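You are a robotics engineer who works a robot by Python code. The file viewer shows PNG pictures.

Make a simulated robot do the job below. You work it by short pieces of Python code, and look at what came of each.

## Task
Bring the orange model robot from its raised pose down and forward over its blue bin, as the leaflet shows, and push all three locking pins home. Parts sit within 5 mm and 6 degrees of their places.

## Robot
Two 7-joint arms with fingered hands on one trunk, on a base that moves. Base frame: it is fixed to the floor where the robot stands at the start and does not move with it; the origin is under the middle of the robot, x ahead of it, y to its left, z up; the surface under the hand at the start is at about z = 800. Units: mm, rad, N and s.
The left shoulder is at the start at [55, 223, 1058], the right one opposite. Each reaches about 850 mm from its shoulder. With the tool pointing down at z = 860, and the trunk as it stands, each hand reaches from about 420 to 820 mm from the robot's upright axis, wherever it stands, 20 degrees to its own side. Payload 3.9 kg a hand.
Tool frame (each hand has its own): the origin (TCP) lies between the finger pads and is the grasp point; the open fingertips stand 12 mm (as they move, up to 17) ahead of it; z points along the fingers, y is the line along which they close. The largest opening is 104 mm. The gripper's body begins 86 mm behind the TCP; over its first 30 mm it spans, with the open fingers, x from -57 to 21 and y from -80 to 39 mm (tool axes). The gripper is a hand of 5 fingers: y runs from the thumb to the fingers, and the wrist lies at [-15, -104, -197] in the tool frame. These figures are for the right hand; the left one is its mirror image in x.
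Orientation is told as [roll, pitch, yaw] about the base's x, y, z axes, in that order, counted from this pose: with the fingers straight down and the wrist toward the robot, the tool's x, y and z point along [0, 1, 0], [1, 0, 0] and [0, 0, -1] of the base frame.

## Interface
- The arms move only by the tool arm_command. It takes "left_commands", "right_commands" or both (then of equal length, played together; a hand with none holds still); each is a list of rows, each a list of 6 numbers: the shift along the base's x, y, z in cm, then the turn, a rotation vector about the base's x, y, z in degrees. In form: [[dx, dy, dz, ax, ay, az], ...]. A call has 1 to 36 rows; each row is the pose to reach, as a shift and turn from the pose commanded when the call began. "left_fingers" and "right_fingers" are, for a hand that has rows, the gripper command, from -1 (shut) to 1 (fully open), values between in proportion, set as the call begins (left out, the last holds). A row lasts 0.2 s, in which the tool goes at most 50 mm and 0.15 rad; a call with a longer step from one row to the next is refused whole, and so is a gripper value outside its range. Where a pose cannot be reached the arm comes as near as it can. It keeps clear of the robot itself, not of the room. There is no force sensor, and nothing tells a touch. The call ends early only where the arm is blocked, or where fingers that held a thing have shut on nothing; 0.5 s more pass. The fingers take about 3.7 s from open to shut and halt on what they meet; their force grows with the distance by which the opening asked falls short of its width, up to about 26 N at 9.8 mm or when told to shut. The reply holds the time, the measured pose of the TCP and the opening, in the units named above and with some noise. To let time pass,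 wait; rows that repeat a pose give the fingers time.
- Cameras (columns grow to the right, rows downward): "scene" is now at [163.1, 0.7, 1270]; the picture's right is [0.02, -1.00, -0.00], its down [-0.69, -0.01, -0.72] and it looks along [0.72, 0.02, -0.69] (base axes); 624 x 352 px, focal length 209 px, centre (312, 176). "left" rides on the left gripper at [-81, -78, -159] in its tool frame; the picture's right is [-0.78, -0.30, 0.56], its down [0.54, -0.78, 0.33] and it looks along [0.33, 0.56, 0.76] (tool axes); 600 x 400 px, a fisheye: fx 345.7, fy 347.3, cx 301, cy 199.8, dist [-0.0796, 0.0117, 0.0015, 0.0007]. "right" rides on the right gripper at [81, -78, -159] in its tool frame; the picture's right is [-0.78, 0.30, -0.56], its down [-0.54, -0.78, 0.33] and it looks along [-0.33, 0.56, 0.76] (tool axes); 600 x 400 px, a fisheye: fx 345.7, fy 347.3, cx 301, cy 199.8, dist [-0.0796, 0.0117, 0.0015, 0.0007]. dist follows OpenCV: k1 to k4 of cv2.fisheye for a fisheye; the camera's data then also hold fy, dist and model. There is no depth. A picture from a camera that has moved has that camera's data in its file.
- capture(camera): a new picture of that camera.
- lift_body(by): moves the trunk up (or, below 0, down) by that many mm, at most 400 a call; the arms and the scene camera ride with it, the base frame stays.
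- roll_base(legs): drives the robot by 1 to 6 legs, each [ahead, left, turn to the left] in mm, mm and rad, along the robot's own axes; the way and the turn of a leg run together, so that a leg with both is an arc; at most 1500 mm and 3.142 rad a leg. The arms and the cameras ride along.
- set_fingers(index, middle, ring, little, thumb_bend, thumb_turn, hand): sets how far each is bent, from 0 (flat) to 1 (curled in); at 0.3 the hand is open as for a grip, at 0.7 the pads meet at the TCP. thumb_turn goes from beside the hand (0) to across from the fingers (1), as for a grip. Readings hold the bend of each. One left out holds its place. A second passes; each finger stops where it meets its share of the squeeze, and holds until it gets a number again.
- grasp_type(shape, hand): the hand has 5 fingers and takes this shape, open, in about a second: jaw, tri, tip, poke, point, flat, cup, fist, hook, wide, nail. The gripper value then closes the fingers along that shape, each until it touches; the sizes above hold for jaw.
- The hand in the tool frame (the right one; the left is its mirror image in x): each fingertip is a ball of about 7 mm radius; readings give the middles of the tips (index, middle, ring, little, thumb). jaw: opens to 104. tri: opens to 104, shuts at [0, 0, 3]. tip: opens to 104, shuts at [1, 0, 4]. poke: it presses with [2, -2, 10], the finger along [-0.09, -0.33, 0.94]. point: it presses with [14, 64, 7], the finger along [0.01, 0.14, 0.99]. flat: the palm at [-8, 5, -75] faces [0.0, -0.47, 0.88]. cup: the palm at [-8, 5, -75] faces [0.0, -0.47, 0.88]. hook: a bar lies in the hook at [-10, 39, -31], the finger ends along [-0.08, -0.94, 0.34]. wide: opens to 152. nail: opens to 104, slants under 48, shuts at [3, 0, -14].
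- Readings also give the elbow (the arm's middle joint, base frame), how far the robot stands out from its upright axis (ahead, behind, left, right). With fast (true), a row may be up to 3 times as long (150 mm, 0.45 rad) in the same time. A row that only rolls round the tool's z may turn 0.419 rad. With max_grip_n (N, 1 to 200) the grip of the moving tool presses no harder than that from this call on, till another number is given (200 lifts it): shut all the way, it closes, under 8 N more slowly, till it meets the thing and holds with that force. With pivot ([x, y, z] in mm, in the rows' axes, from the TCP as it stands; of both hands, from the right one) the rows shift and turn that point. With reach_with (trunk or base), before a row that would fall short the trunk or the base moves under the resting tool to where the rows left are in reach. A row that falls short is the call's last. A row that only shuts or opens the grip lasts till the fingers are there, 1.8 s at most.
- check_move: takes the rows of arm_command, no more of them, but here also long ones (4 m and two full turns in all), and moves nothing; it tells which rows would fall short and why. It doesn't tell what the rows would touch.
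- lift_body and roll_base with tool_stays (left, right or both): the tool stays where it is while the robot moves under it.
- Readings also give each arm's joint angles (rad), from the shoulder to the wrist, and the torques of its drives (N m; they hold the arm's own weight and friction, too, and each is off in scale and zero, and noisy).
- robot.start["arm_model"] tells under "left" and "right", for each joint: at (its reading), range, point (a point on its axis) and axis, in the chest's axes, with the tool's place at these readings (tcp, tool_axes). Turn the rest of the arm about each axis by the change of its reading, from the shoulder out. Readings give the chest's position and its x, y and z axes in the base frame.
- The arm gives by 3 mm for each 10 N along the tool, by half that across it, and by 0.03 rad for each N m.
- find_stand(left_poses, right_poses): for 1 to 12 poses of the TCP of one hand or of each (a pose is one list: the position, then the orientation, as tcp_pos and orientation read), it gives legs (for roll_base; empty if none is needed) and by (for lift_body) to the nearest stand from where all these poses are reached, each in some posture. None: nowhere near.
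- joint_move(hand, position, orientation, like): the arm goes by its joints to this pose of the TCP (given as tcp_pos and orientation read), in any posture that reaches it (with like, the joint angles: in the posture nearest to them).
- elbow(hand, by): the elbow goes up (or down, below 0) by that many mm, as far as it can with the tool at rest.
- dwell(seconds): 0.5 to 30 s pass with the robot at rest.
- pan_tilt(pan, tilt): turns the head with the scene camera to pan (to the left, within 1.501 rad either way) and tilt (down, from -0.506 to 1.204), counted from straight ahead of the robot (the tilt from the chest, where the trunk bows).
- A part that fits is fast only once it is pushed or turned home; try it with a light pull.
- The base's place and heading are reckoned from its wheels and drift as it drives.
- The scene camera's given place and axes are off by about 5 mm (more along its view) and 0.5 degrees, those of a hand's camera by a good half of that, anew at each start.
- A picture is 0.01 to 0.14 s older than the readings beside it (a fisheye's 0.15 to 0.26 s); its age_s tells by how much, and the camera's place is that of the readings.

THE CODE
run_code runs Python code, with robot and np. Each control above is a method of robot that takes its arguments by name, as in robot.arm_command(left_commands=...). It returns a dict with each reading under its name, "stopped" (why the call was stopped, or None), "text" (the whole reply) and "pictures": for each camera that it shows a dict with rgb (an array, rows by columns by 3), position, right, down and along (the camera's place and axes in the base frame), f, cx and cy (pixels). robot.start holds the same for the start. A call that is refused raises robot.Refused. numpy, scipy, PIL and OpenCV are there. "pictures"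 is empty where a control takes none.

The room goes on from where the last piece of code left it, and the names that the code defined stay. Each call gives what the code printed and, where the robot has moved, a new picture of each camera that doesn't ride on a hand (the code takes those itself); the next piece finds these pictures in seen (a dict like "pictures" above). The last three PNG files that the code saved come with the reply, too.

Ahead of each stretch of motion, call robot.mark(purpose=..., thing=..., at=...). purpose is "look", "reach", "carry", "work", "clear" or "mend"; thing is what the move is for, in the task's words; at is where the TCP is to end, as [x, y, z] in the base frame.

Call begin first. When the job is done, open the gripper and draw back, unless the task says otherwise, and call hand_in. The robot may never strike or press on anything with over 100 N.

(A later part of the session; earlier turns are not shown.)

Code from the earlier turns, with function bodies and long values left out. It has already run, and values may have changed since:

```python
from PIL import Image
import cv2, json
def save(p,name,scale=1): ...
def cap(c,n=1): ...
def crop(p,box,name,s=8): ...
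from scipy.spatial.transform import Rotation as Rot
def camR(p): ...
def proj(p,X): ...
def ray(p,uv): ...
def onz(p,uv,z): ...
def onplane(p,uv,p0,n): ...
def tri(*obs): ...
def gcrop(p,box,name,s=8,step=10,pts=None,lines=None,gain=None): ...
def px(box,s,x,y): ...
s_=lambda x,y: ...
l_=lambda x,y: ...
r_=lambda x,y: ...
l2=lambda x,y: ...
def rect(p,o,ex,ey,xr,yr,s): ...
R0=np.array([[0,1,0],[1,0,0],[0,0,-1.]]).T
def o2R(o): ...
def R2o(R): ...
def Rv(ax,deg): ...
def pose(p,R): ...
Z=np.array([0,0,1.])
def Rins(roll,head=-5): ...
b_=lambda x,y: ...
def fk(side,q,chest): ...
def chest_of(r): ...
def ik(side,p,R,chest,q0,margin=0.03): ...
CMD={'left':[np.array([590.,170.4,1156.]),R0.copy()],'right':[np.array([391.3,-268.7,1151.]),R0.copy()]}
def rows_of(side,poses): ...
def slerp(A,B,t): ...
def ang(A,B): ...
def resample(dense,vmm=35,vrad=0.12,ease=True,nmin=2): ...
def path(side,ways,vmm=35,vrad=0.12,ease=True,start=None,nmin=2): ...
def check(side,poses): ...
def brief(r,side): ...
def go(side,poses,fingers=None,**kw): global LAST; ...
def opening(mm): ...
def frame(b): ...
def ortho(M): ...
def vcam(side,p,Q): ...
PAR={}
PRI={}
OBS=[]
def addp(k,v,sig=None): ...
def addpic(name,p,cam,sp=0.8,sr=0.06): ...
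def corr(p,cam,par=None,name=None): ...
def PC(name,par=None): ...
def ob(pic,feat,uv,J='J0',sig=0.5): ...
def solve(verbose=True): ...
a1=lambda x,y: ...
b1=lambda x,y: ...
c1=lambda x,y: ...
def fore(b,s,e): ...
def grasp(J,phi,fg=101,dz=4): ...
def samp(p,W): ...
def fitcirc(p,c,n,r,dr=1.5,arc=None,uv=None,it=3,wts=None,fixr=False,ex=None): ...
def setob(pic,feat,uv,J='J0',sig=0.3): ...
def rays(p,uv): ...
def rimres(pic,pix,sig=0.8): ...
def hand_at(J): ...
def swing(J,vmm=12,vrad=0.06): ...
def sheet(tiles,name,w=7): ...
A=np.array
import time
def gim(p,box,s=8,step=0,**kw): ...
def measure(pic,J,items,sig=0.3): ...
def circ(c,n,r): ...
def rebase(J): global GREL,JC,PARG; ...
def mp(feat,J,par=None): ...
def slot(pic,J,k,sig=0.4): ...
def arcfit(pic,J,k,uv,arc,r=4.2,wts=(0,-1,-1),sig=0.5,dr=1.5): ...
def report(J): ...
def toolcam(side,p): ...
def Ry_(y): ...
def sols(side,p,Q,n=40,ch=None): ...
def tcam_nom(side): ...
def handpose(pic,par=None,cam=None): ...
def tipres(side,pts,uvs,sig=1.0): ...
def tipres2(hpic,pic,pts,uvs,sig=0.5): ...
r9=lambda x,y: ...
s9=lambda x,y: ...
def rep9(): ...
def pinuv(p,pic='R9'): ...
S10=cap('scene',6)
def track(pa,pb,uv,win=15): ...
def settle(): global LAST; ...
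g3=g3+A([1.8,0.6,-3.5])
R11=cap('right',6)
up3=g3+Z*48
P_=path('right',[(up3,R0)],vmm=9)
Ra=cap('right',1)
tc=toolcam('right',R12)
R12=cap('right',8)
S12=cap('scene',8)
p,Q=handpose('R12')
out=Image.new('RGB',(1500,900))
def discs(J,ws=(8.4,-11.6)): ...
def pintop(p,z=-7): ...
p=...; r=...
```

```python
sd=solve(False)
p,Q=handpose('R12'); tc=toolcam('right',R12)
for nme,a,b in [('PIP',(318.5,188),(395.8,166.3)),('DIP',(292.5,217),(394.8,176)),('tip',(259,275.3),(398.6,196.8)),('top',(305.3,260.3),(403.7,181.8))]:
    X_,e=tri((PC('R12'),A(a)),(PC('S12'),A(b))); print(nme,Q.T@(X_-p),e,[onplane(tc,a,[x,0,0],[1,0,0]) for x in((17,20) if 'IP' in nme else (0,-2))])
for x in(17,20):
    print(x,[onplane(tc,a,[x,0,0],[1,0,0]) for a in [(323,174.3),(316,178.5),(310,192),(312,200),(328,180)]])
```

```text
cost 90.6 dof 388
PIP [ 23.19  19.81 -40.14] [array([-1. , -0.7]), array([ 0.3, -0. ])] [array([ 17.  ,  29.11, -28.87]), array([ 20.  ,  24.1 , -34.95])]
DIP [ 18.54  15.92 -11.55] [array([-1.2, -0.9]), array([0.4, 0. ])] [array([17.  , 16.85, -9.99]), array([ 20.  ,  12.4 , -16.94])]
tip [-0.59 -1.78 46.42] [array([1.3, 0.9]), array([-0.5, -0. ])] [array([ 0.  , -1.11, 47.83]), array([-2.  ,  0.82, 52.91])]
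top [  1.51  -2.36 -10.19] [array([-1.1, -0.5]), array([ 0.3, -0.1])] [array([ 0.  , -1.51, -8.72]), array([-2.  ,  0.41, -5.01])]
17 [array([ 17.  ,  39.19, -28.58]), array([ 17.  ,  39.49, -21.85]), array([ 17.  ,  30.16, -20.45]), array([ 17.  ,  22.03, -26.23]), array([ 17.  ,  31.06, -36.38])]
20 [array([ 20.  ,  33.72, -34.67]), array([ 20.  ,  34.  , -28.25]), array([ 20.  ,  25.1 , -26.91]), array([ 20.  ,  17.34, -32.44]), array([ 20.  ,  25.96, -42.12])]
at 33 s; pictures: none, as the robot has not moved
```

```python
JF='J10'; tab=mp('tab',JF); QB=Ry_(-39); TIP=A([-1,-1.3,47.5])
hov=tab+Z*14-QB@TIP
P_=path('right',[(A([540,-110,975]),Ry_(-15)),(A([562,0,hov[2]+8]),Ry_(-33)),(hov,QB)],vmm=28,vrad=0.08)
txt=check('right',P_+[(hov-Z*50,QB)]); print(len(P_),hov,txt)
if txt.startswith('every'):
    robot.mark(purpose='carry',thing="first locking pin",at=[float(a) for a in hov])
    r=go('right',P_); r=settle(); brief(r,'right')
    R13=cap('right',8); S13=cap('scene',8); print(pintop(R13))
    addpic('R13',R13,'right',1,.07); addpic('S13',S13,'scene',1,.07)
    gcrop(PC('R13'),(0,0,600,400),'a.png',2.5,50,pts=[mp(k,JF) for k in('tab','h0','h1','sring','shub')])
    gcrop(PC('R13'),(200,200,340,320),'b.png',9,10,pts=[mp(k,JF) for k in('tab','h0','h1')])
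    gcrop(PC('S13'),(255,100,335,180),'c.png',14,5,pts=[mp(k,JF) for k in('tab','h0','h1')])
```

```text
13 [576.84  57.57 983.03] every row is in reach
right fingertips at the last pose, as now bent (base frame): [[589.0, 60.0, 930.0], [581.0, 44.0, 929.0], [558.0, 41.0, 999.0], [549.0, 33.0, 1004.0], [566.0, 69.0, 930.0]]
t 36.8 stopped None | tcp [575.8  58.6 984.2] err [-1.04  1.03  1.17] rot err deg [ 0.01 -0.08  0.21] w 9.2
  q [2.023, -0.113, -1.599, 1.11, 1.23, -1.831, 1.798] tau [19.71, 2.58, 6.28, -1.56, -0.94, -0.45, -0.12] elbow [365.3, -168.5, 1152.4] chest [16.8, 1.2, 1065.4]
  tips [[7.3, 3.1, 1.7], [-9.9, 16.3, 4.7], [-25.4, -3.8, -65.4], [-36.6, -6.4, -71.2], [-1.6, -10.4, 2.1]] bend [0.71, 0.63, 1.0, 1.0, 0.65, 1.0]
t 37.3 stopped None | tcp [577.   60.1 984.1] err [0.16 2.53 1.07] rot err deg [ 0.01 -0.08  0.21] w 10.0
  q [2.023, -0.113, -1.597, 1.108, 1.23, -1.831, 1.798] tau [19.27, 2.38, 5.86, -1.27, -0.99, -0.3, -0.1] elbow [361.9, -167.6, 1154.8] chest [16.8, 1.2, 1065.4]
  tips [[8.5, 2.6, 0.7], [-9.9, 16.3, 4.7], [-25.4, -3.8, -65.4], [-36.6, -6.4, -71.2], [-1.8, -11.4, 2.1]] bend [0.72, 0.62, 1.0, 1.0, 0.65, 1.0]
(np.int64(258), np.int64(329), np.int64(241), np.int64(285), np.float64(301.3), np.float64(261.0))
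at 37 s; pictures: scene, a.png, b.png, c.png
```

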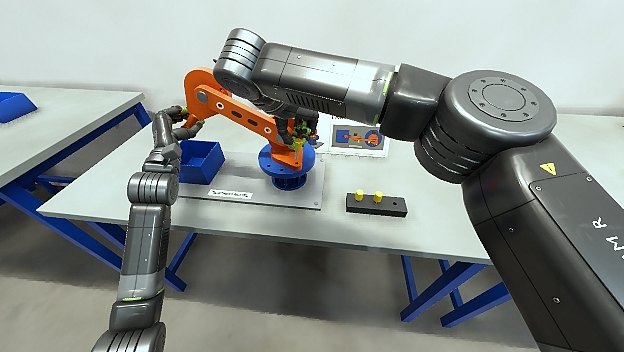

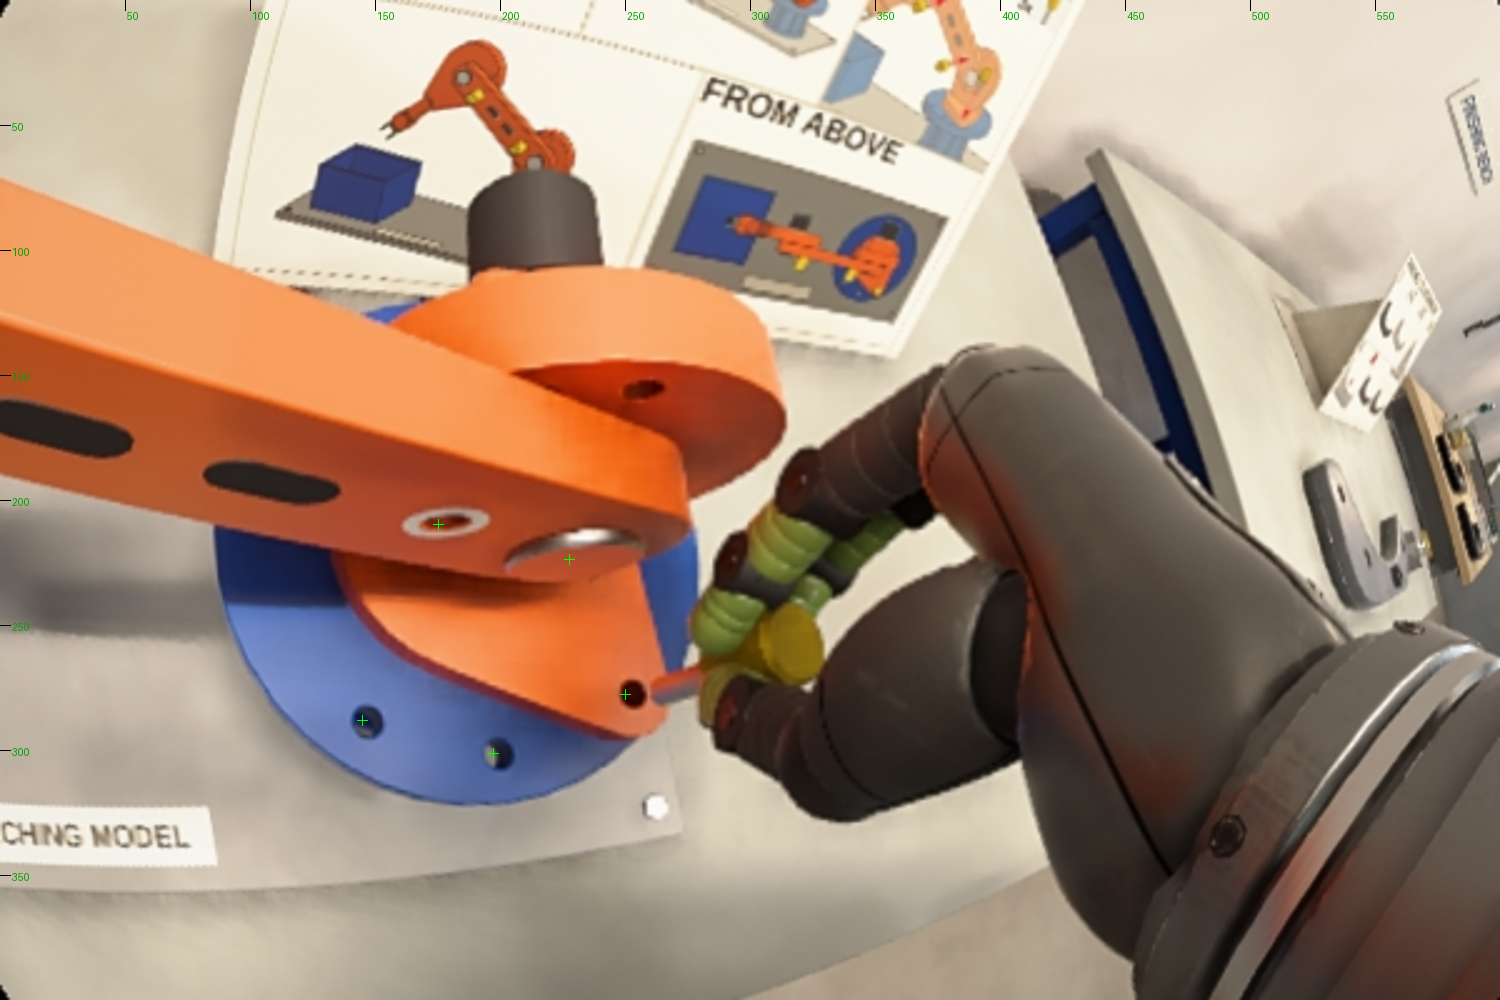

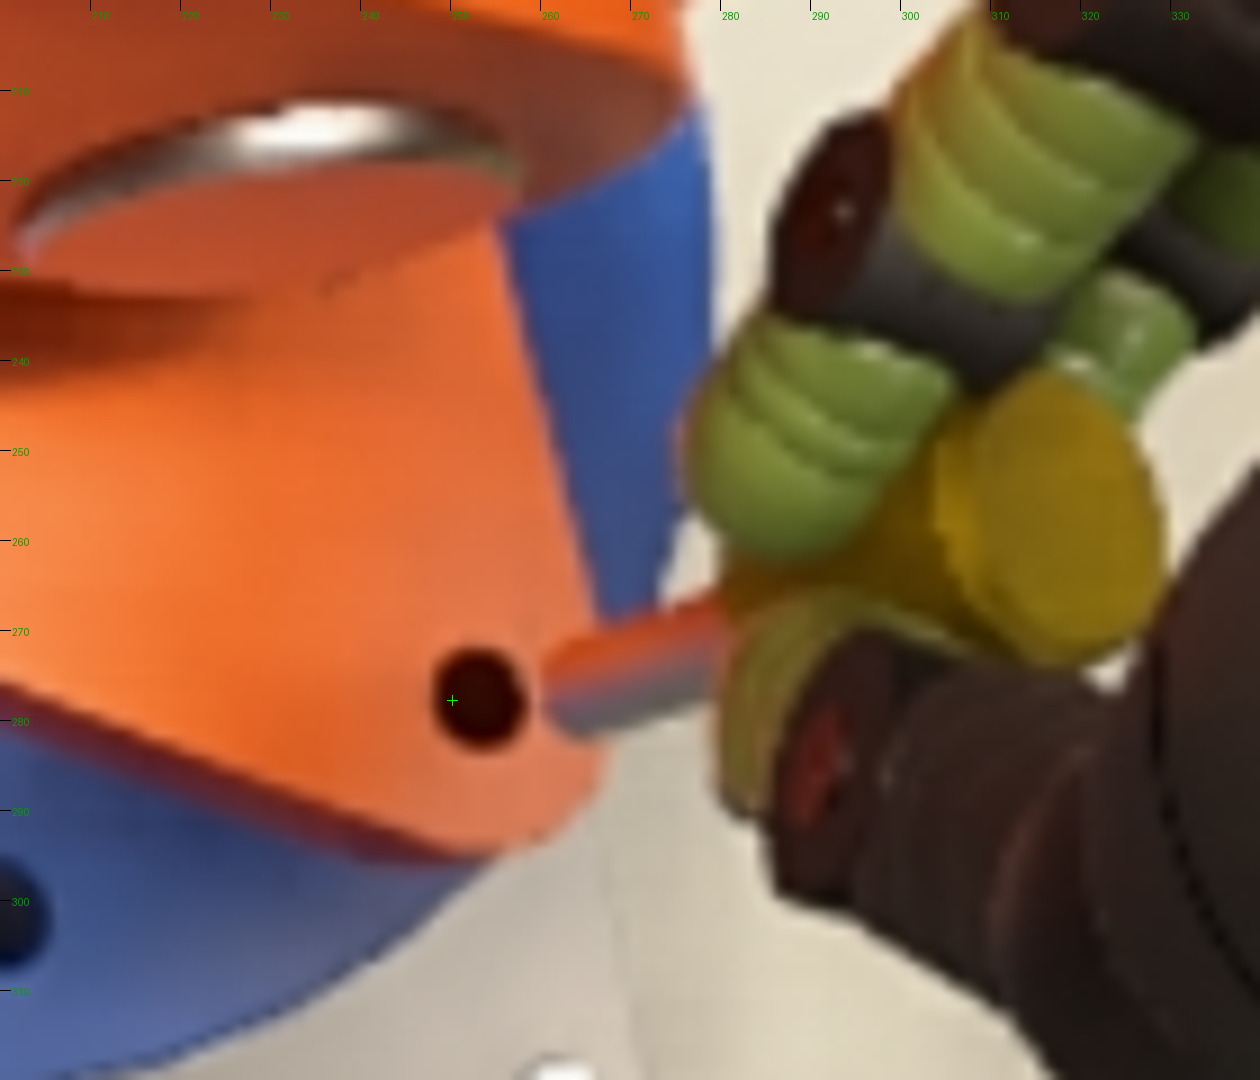

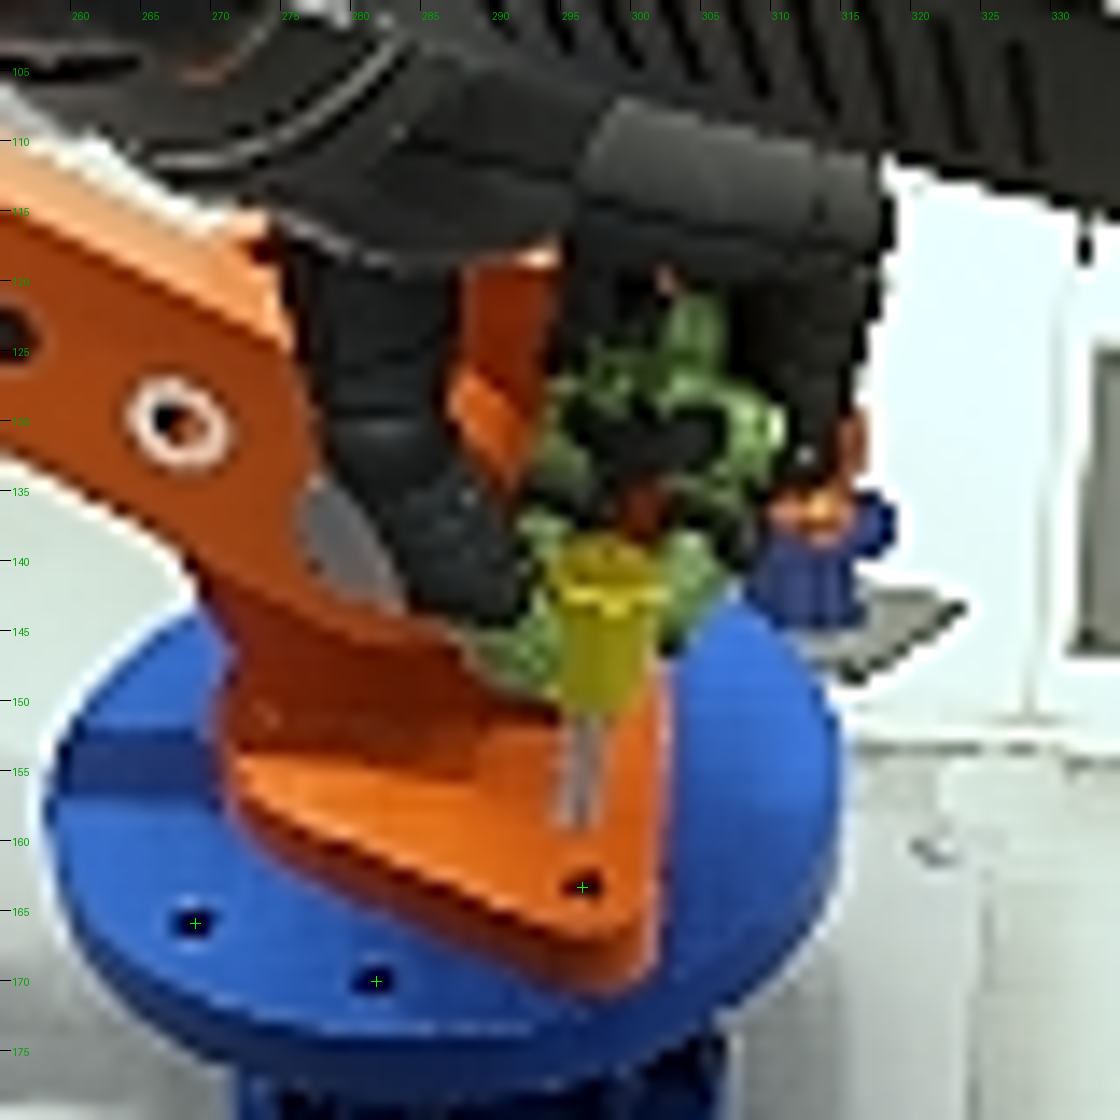

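```python
robot.mark(purpose='mend',thing="first locking pin",at=[float(a) for a in hov])
r=robot.set_fingers(index=0.71,middle=0.65,thumb_bend=0.67,hand='right'); brief(r,'right'); LAST=r
R14=cap('right',8); S14=cap('scene',8)
addpic('R14',R14,'right',1,.07); addpic('S14',S14,'scene',1,.07)
gcrop(PC('R14'),(230,220,340,310),'b.png',12,5,gain=0.75)
gcrop(PC('S14'),(275,130,315,175),'c.png',24,5,gain=0.75)
```

```text
t 38.7 stopped None | tcp [576.9  60.1 984.1] err [0.06 2.53 1.07] rot err deg [ 0.01 -0.08  0.21] w 2.7
  q [2.023, -0.113, -1.597, 1.108, 1.23, -1.831, 1.798] tau [19.17, 2.4, 5.89, -1.31, -1.0, -0.33, -0.06] elbow [361.9, -167.6, 1154.8] chest [16.8, 1.3, 1065.4]
  tips [[7.9, 2.5, 2.0], [-12.5, 17.8, 5.8], [-25.4, -3.8, -65.4], [-36.6, -6.4, -71.2], [-1.4, -12.4, 1.8]] bend [0.72, 0.61, 1.0, 1.0, 0.65, 1.0]
at 39 s; pictures: scene, b.png, c.png
```

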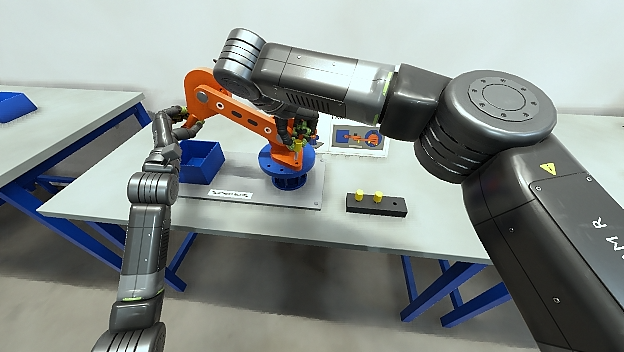

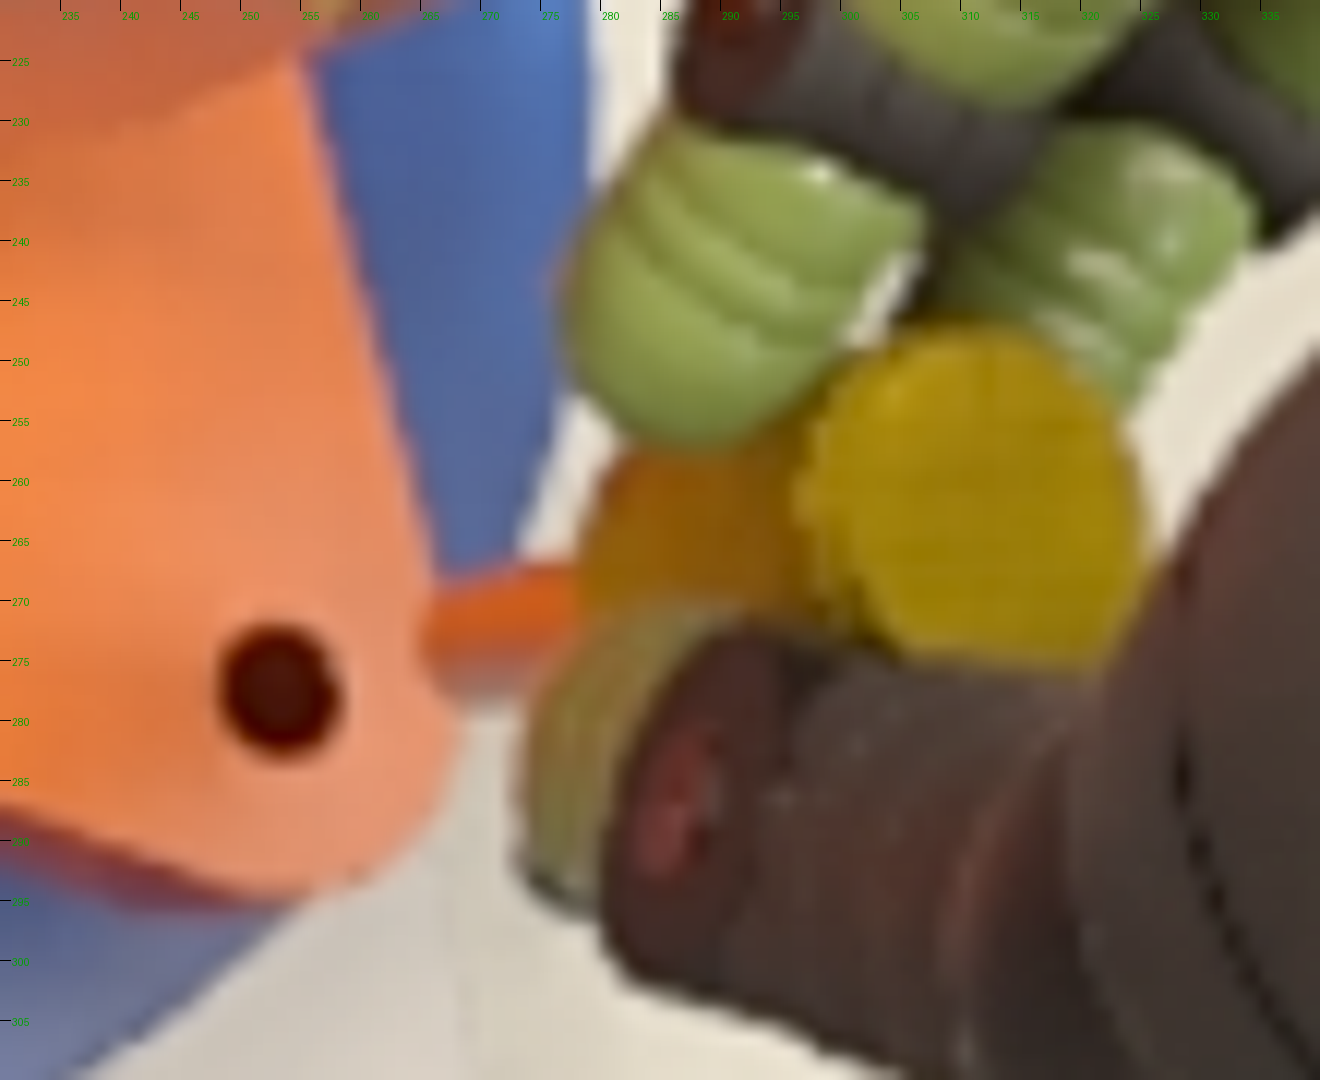

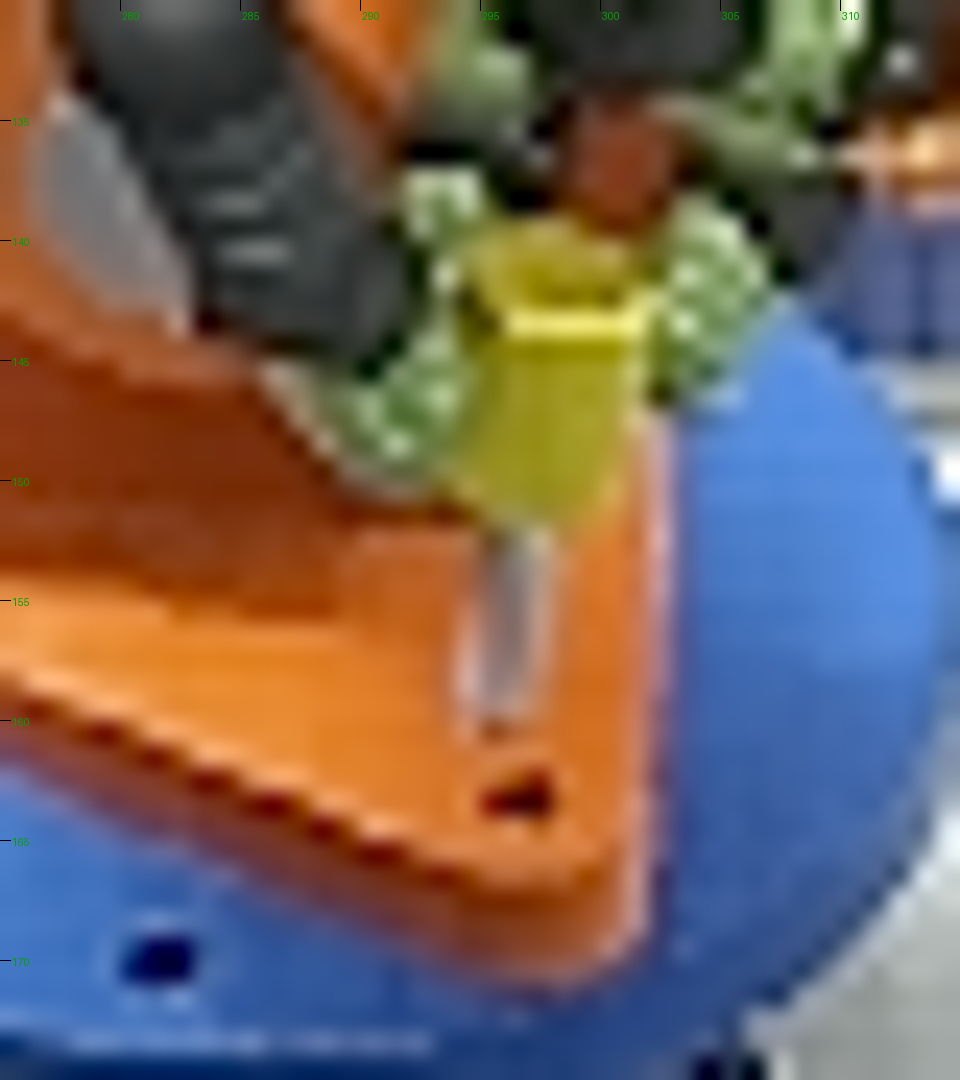

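```python
r=settle(); brief(r,'right')
R15=cap('right',8); S15=cap('scene',8)
addpic('R15',R15,'right',1,.07); addpic('S15',S15,'scene',1,.07)
gcrop(PC('R15'),(230,220,340,310),'b.png',12,5,gain=0.75)
gcrop(PC('S15'),(275,130,315,175),'c.png',24,5,gain=0.75)
```

```text
t 39.2 stopped None | tcp [576.9  60.1 984.1] err [0.06 2.53 1.07] rot err deg [ 0.01 -0.08  0.21] w 1.1
  q [2.023, -0.113, -1.597, 1.108, 1.23, -1.831, 1.798] tau [18.97, 2.62, 5.81, -1.47, -1.02, -0.3, -0.1] elbow [361.9, -167.6, 1154.8] chest [16.8, 1.3, 1065.4]
  tips [[7.4, 1.5, 1.2], [-11.6, 15.7, 5.7], [-25.4, -3.8, -65.4], [-36.6, -6.4, -71.2], [-0.8, -13.4, 3.7]] bend [0.72, 0.62, 1.0, 1.0, 0.68, 1.0]
at 39 s; pictures: scene, b.png, c.png
```

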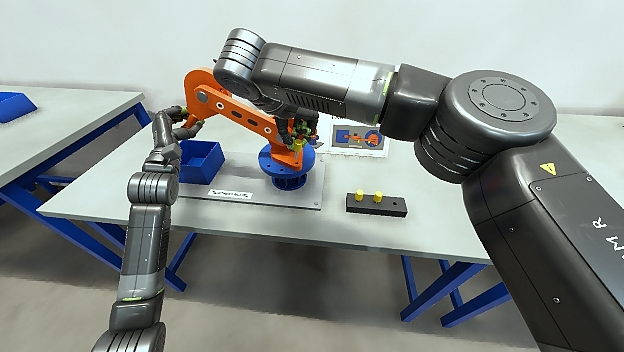

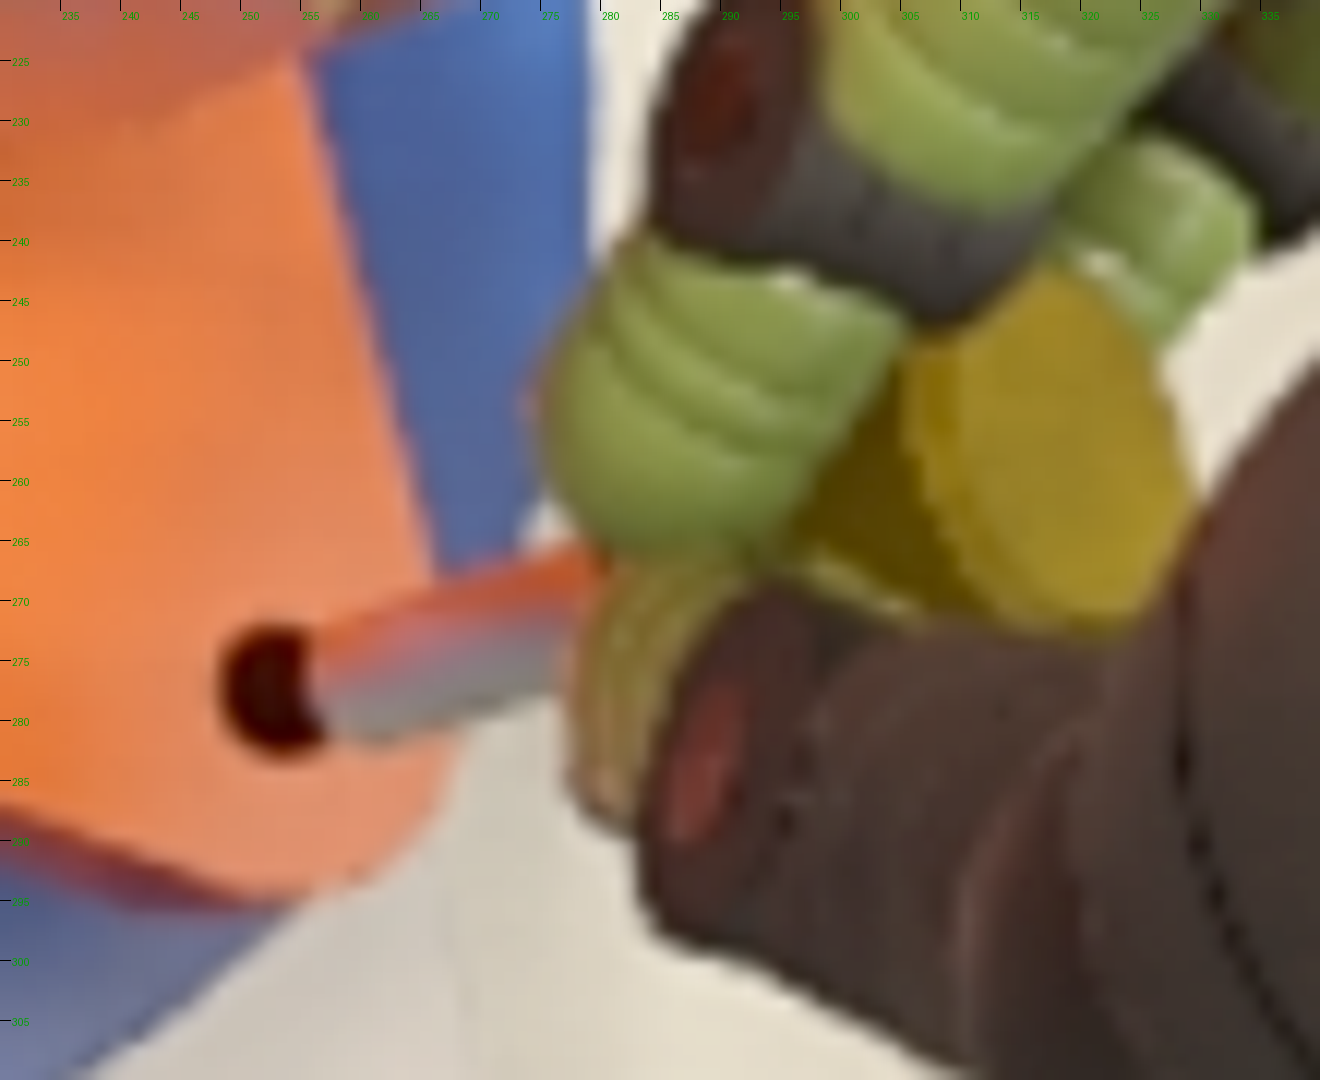

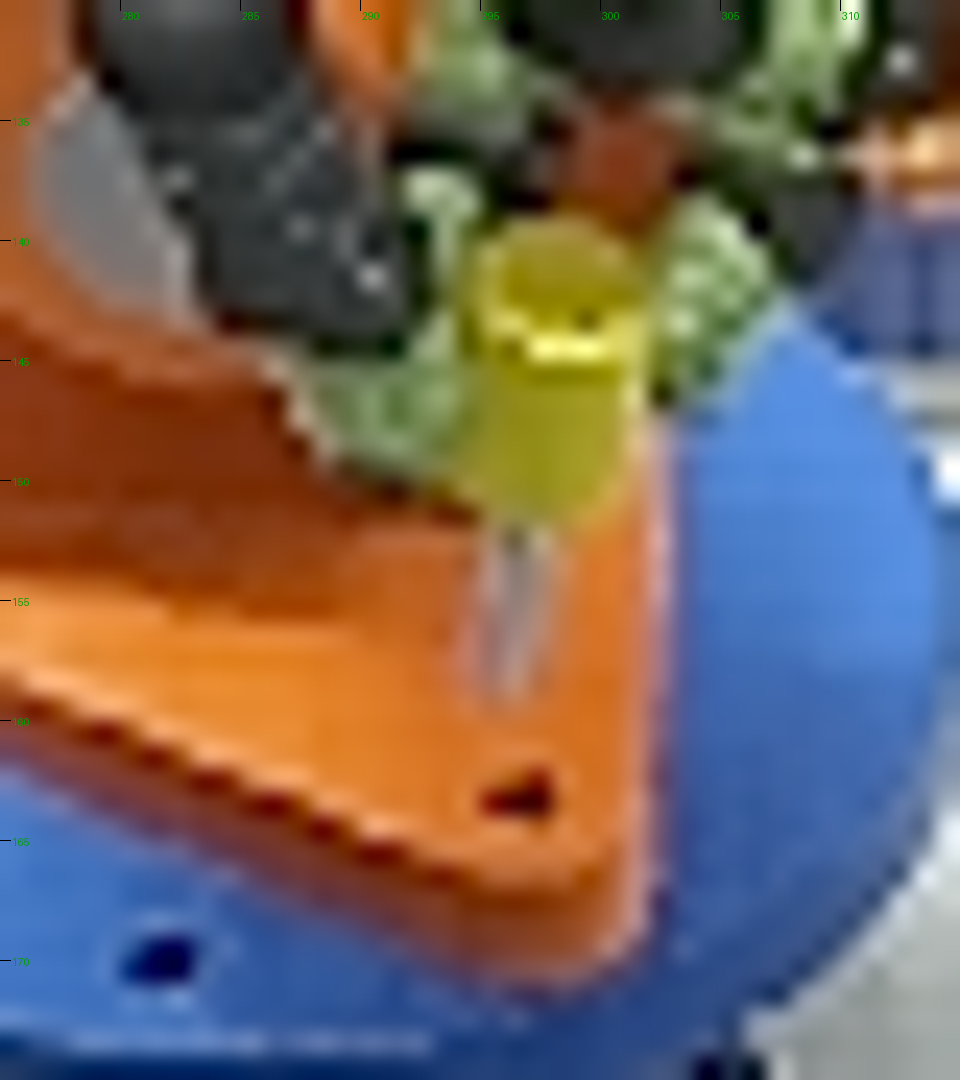

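```python
addp('J13',PAR['J10'])
T=[]
for n in ['R13','R15']: T+=measure(n,'J13',[('tab',A([253.2,277.5])),('h0',A([367,721])/2.5),('h1',A([499,753])/2.5),('sring',A([446,522])/2.5),('s0',A([643,389])/2.5)])
for n in ['S13','S15']: T+=measure(n,'J13',[(k,None) for k in['tab','h1','h0','sring','ering','ehub']],0.35)
slot('R13','J13','slot1'); ob('R13','screwFR',A([655,807])/2.5,sig=.7); ob('R13','leafBR',A([897,358])/2.5,sig=.8); ob('R13','fa_TL',A([694,139])/2.5,sig=.7); ob('R13','fa_TR',A([950,217])/2.5,sig=.7)
sd=solve(False); report('J13')
for n,a,b,a2,b2 in [('13',(264.5,276.3),(295.7,158.2),(316,258),(298,141)),('14',(269,273),(295.6,159.3),(311.5,263),(297.8,141.3)),('15',(259.5,276.5),(296,158.5),(317.5,257),(298,141.7))]:
    Xt,e=tri((PC('R15'),A(a)),(PC('S15'),A(b))); Xh,e2=tri((PC('R15'),A(a2)),(PC('S15'),A(b2))); print(n,'tip-hole',Xt-mp('tab','J13'),e,'top-hole',Xh-mp('tab','J13'),e2)
hov2=hov-Z*5
robot.mark(purpose='carry',thing="first locking pin",at=[float(a) for a in hov2])
r=go('right',path('right',[(hov2,QB)],vmm=5),max_grip_n=6)
ims=[]
for i in range(3):
    if i: r=settle(); print(r['right_fingertips'],r['right_bend'])
    Rk=cap('right',6); Sk=cap('scene',6); ims.append((Rk,Sk))
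def strip(ims,name,bR=(230,225,340,305),bS=(275,135,319,172),sR=4.5,sS=11):
    out=Image.new('RGB',(500*len(ims),780))
    for i,(a,b) in enumerate(ims):
        out.paste(gim(a,bR,sR,10,gain=.75),(500*i,0)); out.paste(gim(b,bS,sS,5,gain=.75),(500*i,370))
    out.save(name)
strip(ims,'a.png')
```

```text
R13 tab [253.34 277.65] r 4.27 rms 0.11
R13 h0 [147.06 288.97] r 4.65 rms 0.12
R13 h1 [199.48 301.75] r 4.55 rms 0.17
R13 sring [178.33 209.39] r 8.54 rms 0.19
R13 s0 [257.22 155.94] r 3.93 rms 0.15
R15 tab [253.19 277.65] r 4.17 rms 0.36
R15 h0 [147.11 288.98] r 4.65 rms 0.12
R15 h1 [199.71 301.65] r 4.52 rms 0.15
R15 sring [178.36 209.39] r 8.54 rms 0.19
R15 s0 [257.28 155.93] r 3.93 rms 0.15
S13 tab [296.75 163.27] r 3.49 rms 0.46
S13 h1 [281.7  170.15] r 3.71 rms 0.26
S13 h0 [268.96 165.95] r 3.33 rms 0.34
S13 sring [267.83 130.35] r 8.64 rms 0.28
S13 ering [220.11 105.84] r 8.49 rms 0.22
S13 ehub [202.33  97.12] r 13.08 rms 0.37
S15 tab [296.78 163.3 ] r 3.48 rms 0.5
S15 h1 [281.7  170.14] r 3.71 rms 0.28
S15 h0 [268.96 165.97] r 3.29 rms 0.36
S15 sring [267.88 130.42] r 8.55 rms 0.27
S15 ering [220.12 105.85] r 8.49 rms 0.19
S15 ehub [202.37  97.23] r 13.04 rms 0.29
cost 97.6 dof 439
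J13 [ 85.29  60.79 376.62] misalign base [0.36] sh 0.79 el [-325.98] | from start 70.53843109479574 60.629262911107524 -280.73256133289
{'tab': [574.9, 56.5, 922.8], 'sring': [608.3, 127.2, 1000.1], 'ering': [616.9, 231.6, 1058.7]}
13 tip-hole [-1.75  1.43 18.89] [array([-0.3,  0.3]), array([ 0.1, -0.1])] top-hole [-0.16 -6.31 69.67] [array([ 0.4, -0.4]), array([-0.1,  0.1])]
14 tip-hole [-1.59 -0.45 17.64] [array([-3.4,  3.1]), array([ 1. , -0.8])] top-hole [-1.57 -4.82 68.47] [array([ 2.4, -2.2]), array([-0.5,  0.6])]
15 tip-hole [-0.33  2.06 15.63] [array([ 1.2, -1. ]), array([-0.3,  0.3])] top-hole [-0.29 -7.03 68.76] [array([-1. ,  0.9]), array([ 0.2, -0.2])]
t 40.4 stopped None | tcp [578.6  57.4 977.1] err [ 1.76 -0.17 -0.93] rot err deg [ 0.01 -0.08  0.21] w 4.3
  q [2.012, -0.11, -1.602, 1.114, 1.223, -1.824, 1.803] tau [18.77, 2.68, 5.77, -1.21, -1.08, -0.23, -0.04] elbow [366.8, -168.4, 1151.4] chest [16.8, 1.2, 1065.4]
  tips [[8.0, 3.3, 1.6], [-11.4, 14.0, 4.9], [-25.4, -3.8, -65.4], [-36.6, -6.4, -71.2], [-0.4, -14.1, 3.6]] bend [0.72, 0.64, 1.0, 1.0, 0.68, 1.0]
[[8.0, 3.3, 1.6], [-11.4, 14.0, 4.9], [-25.4, -3.8, -65.4], [-36.6, -6.4, -71.2], [-0.4, -14.1, 3.6]] [0.72, 0.64, 1.0, 1.0, 0.68, 1.0]
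[[8.0, 3.3, 1.6], [-11.4, 14.0, 4.9], [-25.4, -3.8, -65.4], [-36.6, -6.4, -71.2], [-0.4, -14.1, 3.6]] [0.72, 0.64, 1.0, 1.0, 0.68, 1.0]
at 41 s; pictures: scene, a.png
```

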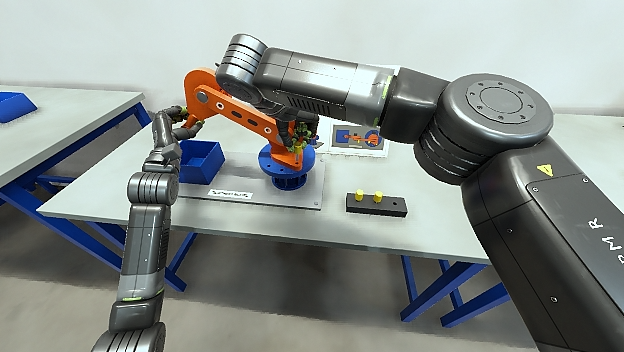

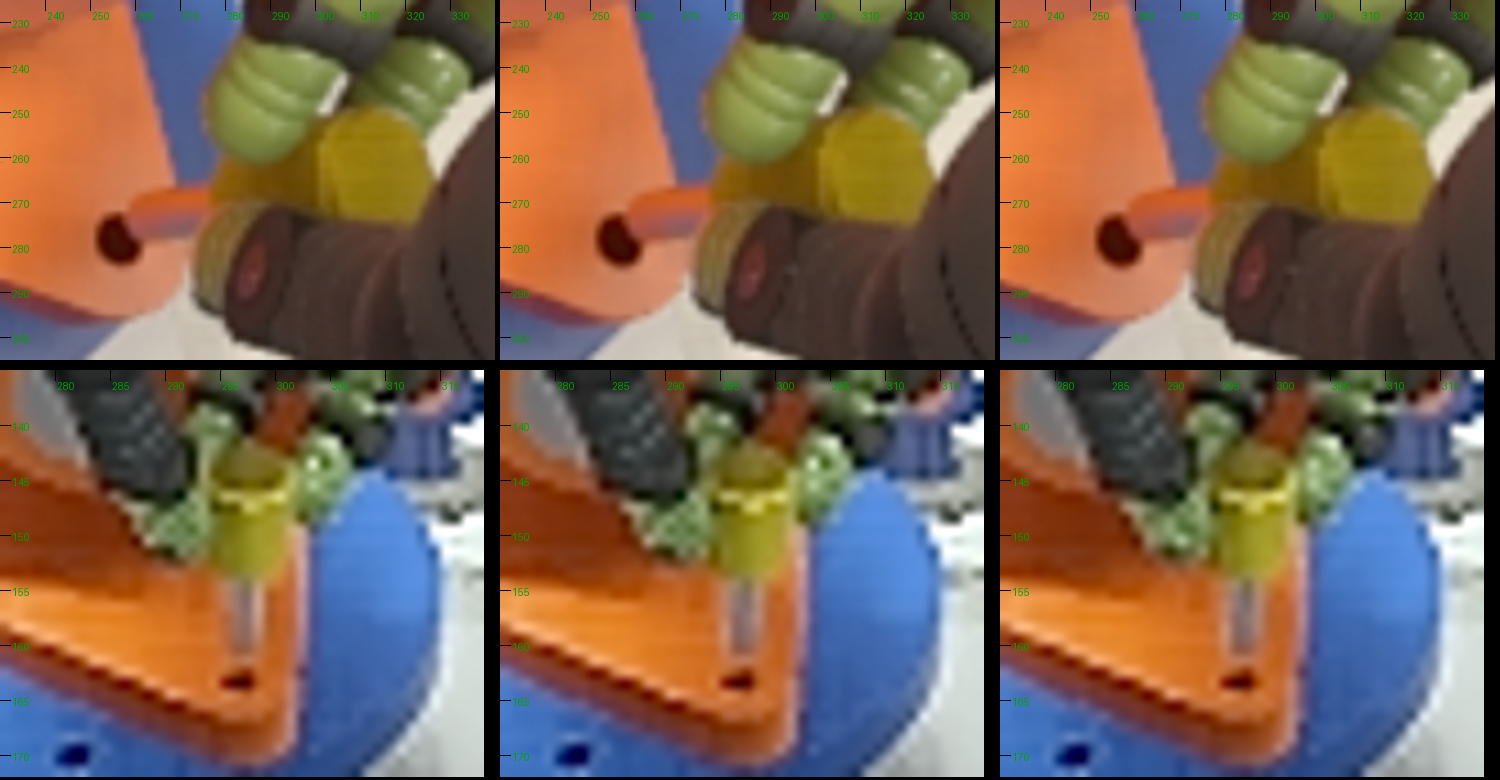

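```python
PAR['J13'][2]=49; PRI['J13']=(A([85,60,49.]),A([20,20,2.]))
R16,S16=cap('right',10),cap('scene',10)
addpic('R16',R16,'right',1,.07); addpic('S16',S16,'scene',1,.07)
T=measure('R16','J13',[(k,None) for k in['h0','h1','sring','s0']])
f=fitcirc(PC('R16'),mp('tab','J13'),Z,4.25,dr=1.3,uv=(256.3,278.3),arc=[(20,250)],wts=[1,0,0],fixr=True); print(f['uv'],f['rms']); setob('R16','tab',f['uv'],'J13',0.2)
T+=measure('S16','J13',[(k,None) for k in['tab','h1','h0','sring','ering']],0.3)
sd=solve(False); report('J13')
PIN=dict(rh=9.9,lh=24,rs=3.2,ls=31)
def pinlines(c,top,tip):
    a=(tip-top)/np.linalg.norm(tip-top); out=[]
    hb=top+a*PIN['lh']
    for p0,p1,r_ in [(top+a*1,hb,PIN['rh']),(hb,tip,PIN['rs'])]:
        s=np.cross(a,p0-c['position']); s/=np.linalg.norm(s)
        out+=[circ(p0,a,r_),circ(p1,a,r_),A([p0+s*r_,p1+s*r_]),A([p0-s*r_,p1-s*r_])]
    return out
Xt,e=tri((PC('R16'),A([262.3,273.2])),(PC('S16'),A([297.3,160.6]))); Xh,e2=tri((PC('R16'),A([313,265.5])),(PC('S16'),A([298,144.3])))
print(Xt-mp('tab','J13'),e,Xh-mp('tab','J13'),e2)
gcrop(PC('R16'),(240,240,335,295),'a.png',15,5,gain=0.75,lines=pinlines(PC('R16'),Xh,Xt)+[f['line'],A([mp('tab','J13'),mp('tab','J13')+Z*70])])
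gcrop(PC('S16'),(283,137,311,169),'b.png',32,5,gain=0.75,lines=pinlines(PC('S16'),Xh,Xt)+[circ(mp('tab','J13'),Z,4.2),A([mp('tab','J13'),mp('tab','J13')+Z*70])])
```

```text
R16 h0 [147.88 290.41] r 4.56 rms 0.05
R16 h1 [201.59 303.52] r 4.53 rms 0.13
R16 sring [180.49 208.55] r 8.46 rms 0.2
R16 s0 [262.73 152.89] r 3.9 rms 0.12
[256.62 278.64] 0.0698537329552347
S16 tab [296.83 163.34] r 3.42 rms 0.41
S16 h1 [281.68 170.14] r 3.75 rms 0.26
S16 h0 [268.96 165.97] r 3.3 rms 0.35
S16 sring [267.88 130.44] r 8.53 rms 0.29
S16 ering [220.12 105.92] r 8.52 rms 0.31
cost 100.2 dof 462
J13 [85.29 60.83 49.  ] misalign base [0.41] sh 0.83 el [1.68] | from start 70.56989996783231 60.67419218918824 46.920442391503734
{'tab': [575.1, 56.5, 922.8], 'sring': [608.6, 127.2, 1000.0], 'ering': [617.2, 231.8, 1058.5]}
[ 2.57 -1.52  7.34] [array([-0.1,  0.1]), array([ 0., -0.])] [-2.14 -5.74 61.25] [array([ 0.9, -0.9]), array([-0.2,  0.2])]
at 41 s; pictures: a.png, b.png
```

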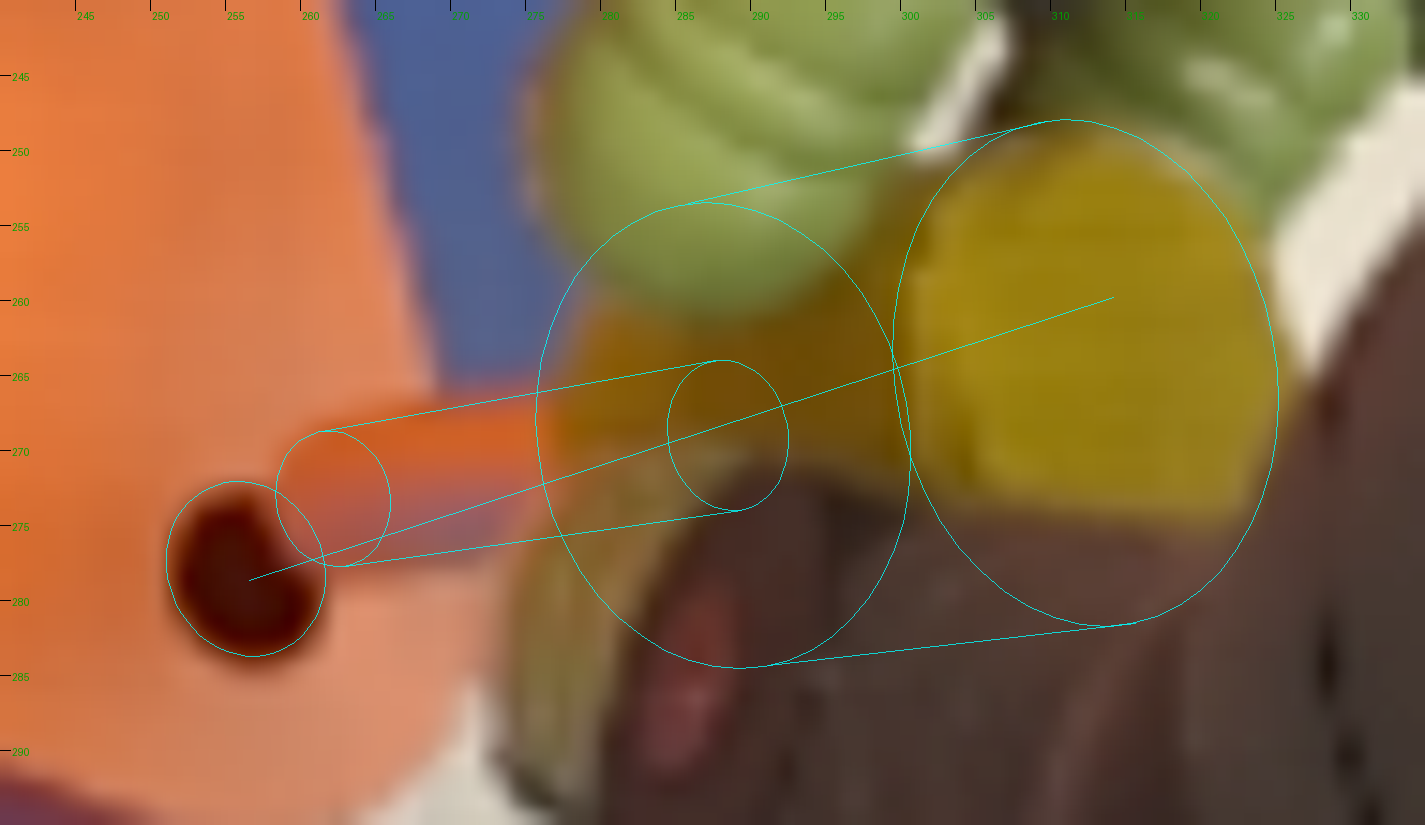

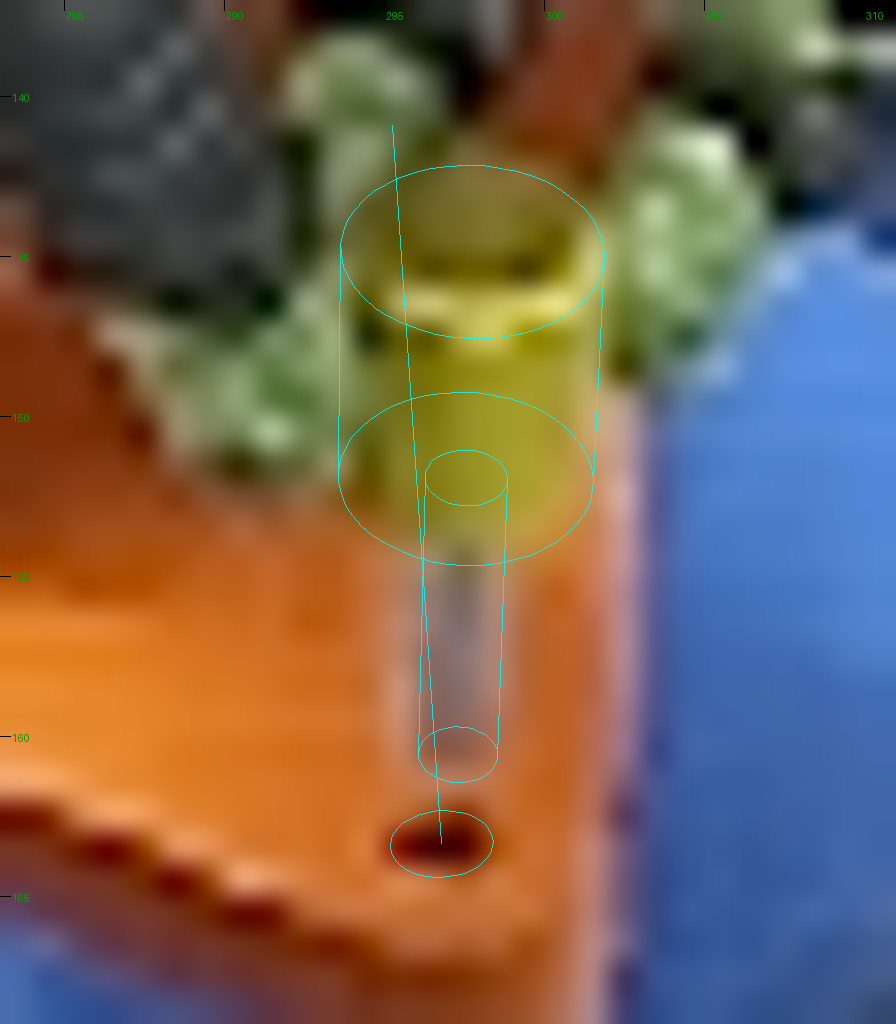

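```python
PIN['rs']=3.95
Xt,e=tri((PC('R16'),A([261.0,273.4])),(PC('S16'),A([297.2,160.45]))); Xh,e2=tri((PC('R16'),A([313.6,265.3])),(PC('S16'),A([297.9,144.1])))
hole=mp('tab','J13'); print(Xt-hole,e,Xh-hole,e2)
p,Q=handpose('R16'); print('hand-cmd',p-CMD['right'][0]); tipT=Q.T@(Xt-p); topT=Q.T@(Xh-p); print(tipT,topT)
def rot_between(a,b,f=1):
    a=a/np.linalg.norm(a); b=b/np.linalg.norm(b); c=np.cross(a,b); return Rot.from_rotvec(c/np.linalg.norm(c)*np.arcsin(np.linalg.norm(c))*f).as_matrix()
def tipmove(d,dR=np.eye(3),pt=None):
    pt=tipT if pt is None else pt
    p0,Q0=CMD['right']; Q1=dR@Q0; return p0+Q0@pt+d-Q1@pt,Q1
tgt=tipmove(hole+Z*3-Xt,rot_between(Xh-Xt,Z,0.5))
robot.mark(purpose='carry',thing="first locking pin",at=[float(a) for a in tgt[0]])
r=go('right',path('right',[tgt],vmm=4,vrad=0.03)); r=settle()
R17,S17=cap('right',10),cap('scene',10)
addpic('R17',R17,'right',1,.07); addpic('S17',S17,'scene',1,.07)
T=measure('R17','J13',[(k,None) for k in['h0','h1','sring','s0']])
T+=measure('S17','J13',[(k,None) for k in['h1','h0','sring','ering']],0.3)
sd=solve(False); hole=mp('tab','J13')
def showpin(n,hole,ax,bR=(240,240,335,295),bS=(283,139,311,171),sS=32):
    global Xt,Xh
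    p,Q=handpose('R'+n); Xt=p+Q@tipT; Xh=p+Q@topT; print('hand-cmd',p-CMD['right'][0],'tip-hole',Xt-hole,'top-hole',Xh-hole)
    ex=[circ(hole,ax,4.25),A([hole,hole+ax*70])]
    gcrop(PC('R'+n),bR,'a.png',15,5,gain=0.75,lines=pinlines(PC('R'+n),Xh,Xt)+ex)
    gcrop(PC('S'+n),bS,'b.png',sS,5,gain=0.75,lines=pinlines(PC('S'+n),Xh,Xt)+ex)
showpin('17',hole,Z)
gcrop(PC('R17'),(150,80,420,340),'c.png',4,10)
```

```text
[ 2.82 -0.91  7.28] [array([ 0.4, -0.3]), array([-0.1,  0.1])] [-2.18 -5.59 61.92] [array([ 0.8, -0.8]), array([-0.2,  0.2])]
hand-cmd [0.6  0.35 1.37]
[-1.53  1.75 49.32] [-8.31  0.84 -5.32]
t 42.9 stopped None | tcp [577.4  61.  972.4] err [ 1.14  0.42 -1.17] rot err deg [ 0.11 -0.21  0.28] w 4.3
  q [2.007, -0.157, -1.611, 1.031, 1.234, -1.848, 1.74] tau [18.75, 2.71, 5.6, -1.11, -1.08, -0.2, -0.03] elbow [360.9, -152.7, 1150.2] chest [16.6, 2.6, 1065.8]
  tips [[8.0, 3.3, 1.6], [-11.4, 14.0, 4.9], [-25.4, -3.8, -65.4], [-36.6, -6.4, -71.2], [-0.4, -14.1, 3.6]] bend [0.72, 0.64, 1.0, 1.0, 0.68, 1.0]
R17 h0 [148.94 283.73] r 4.58 rms 0.07
R17 h1 [203.7  297.46] r 4.31 rms 0.4
R17 sring [195.07 202.53] r 8.62 rms 0.24
R17 s0 [281.86 148.21] r 3.96 rms 0.2
S17 h1 [282.21 170.14] r 3.45 rms 0.45
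S17 h0 [269.02 165.86] r 3.23 rms 0.47
S17 sring [268.07 130.43] r 8.46 rms 0.24
S17 ering [220.3  105.99] r 8.5 rms 0.26
cost 105.6 dof 478
hand-cmd [0.43 0.93 1.53] tip-hole [-0.12  0.6   3.19] top-hole [-2.72 -1.83 58.13]
at 43 s; pictures: scene, a.png, b.png, c.png
```

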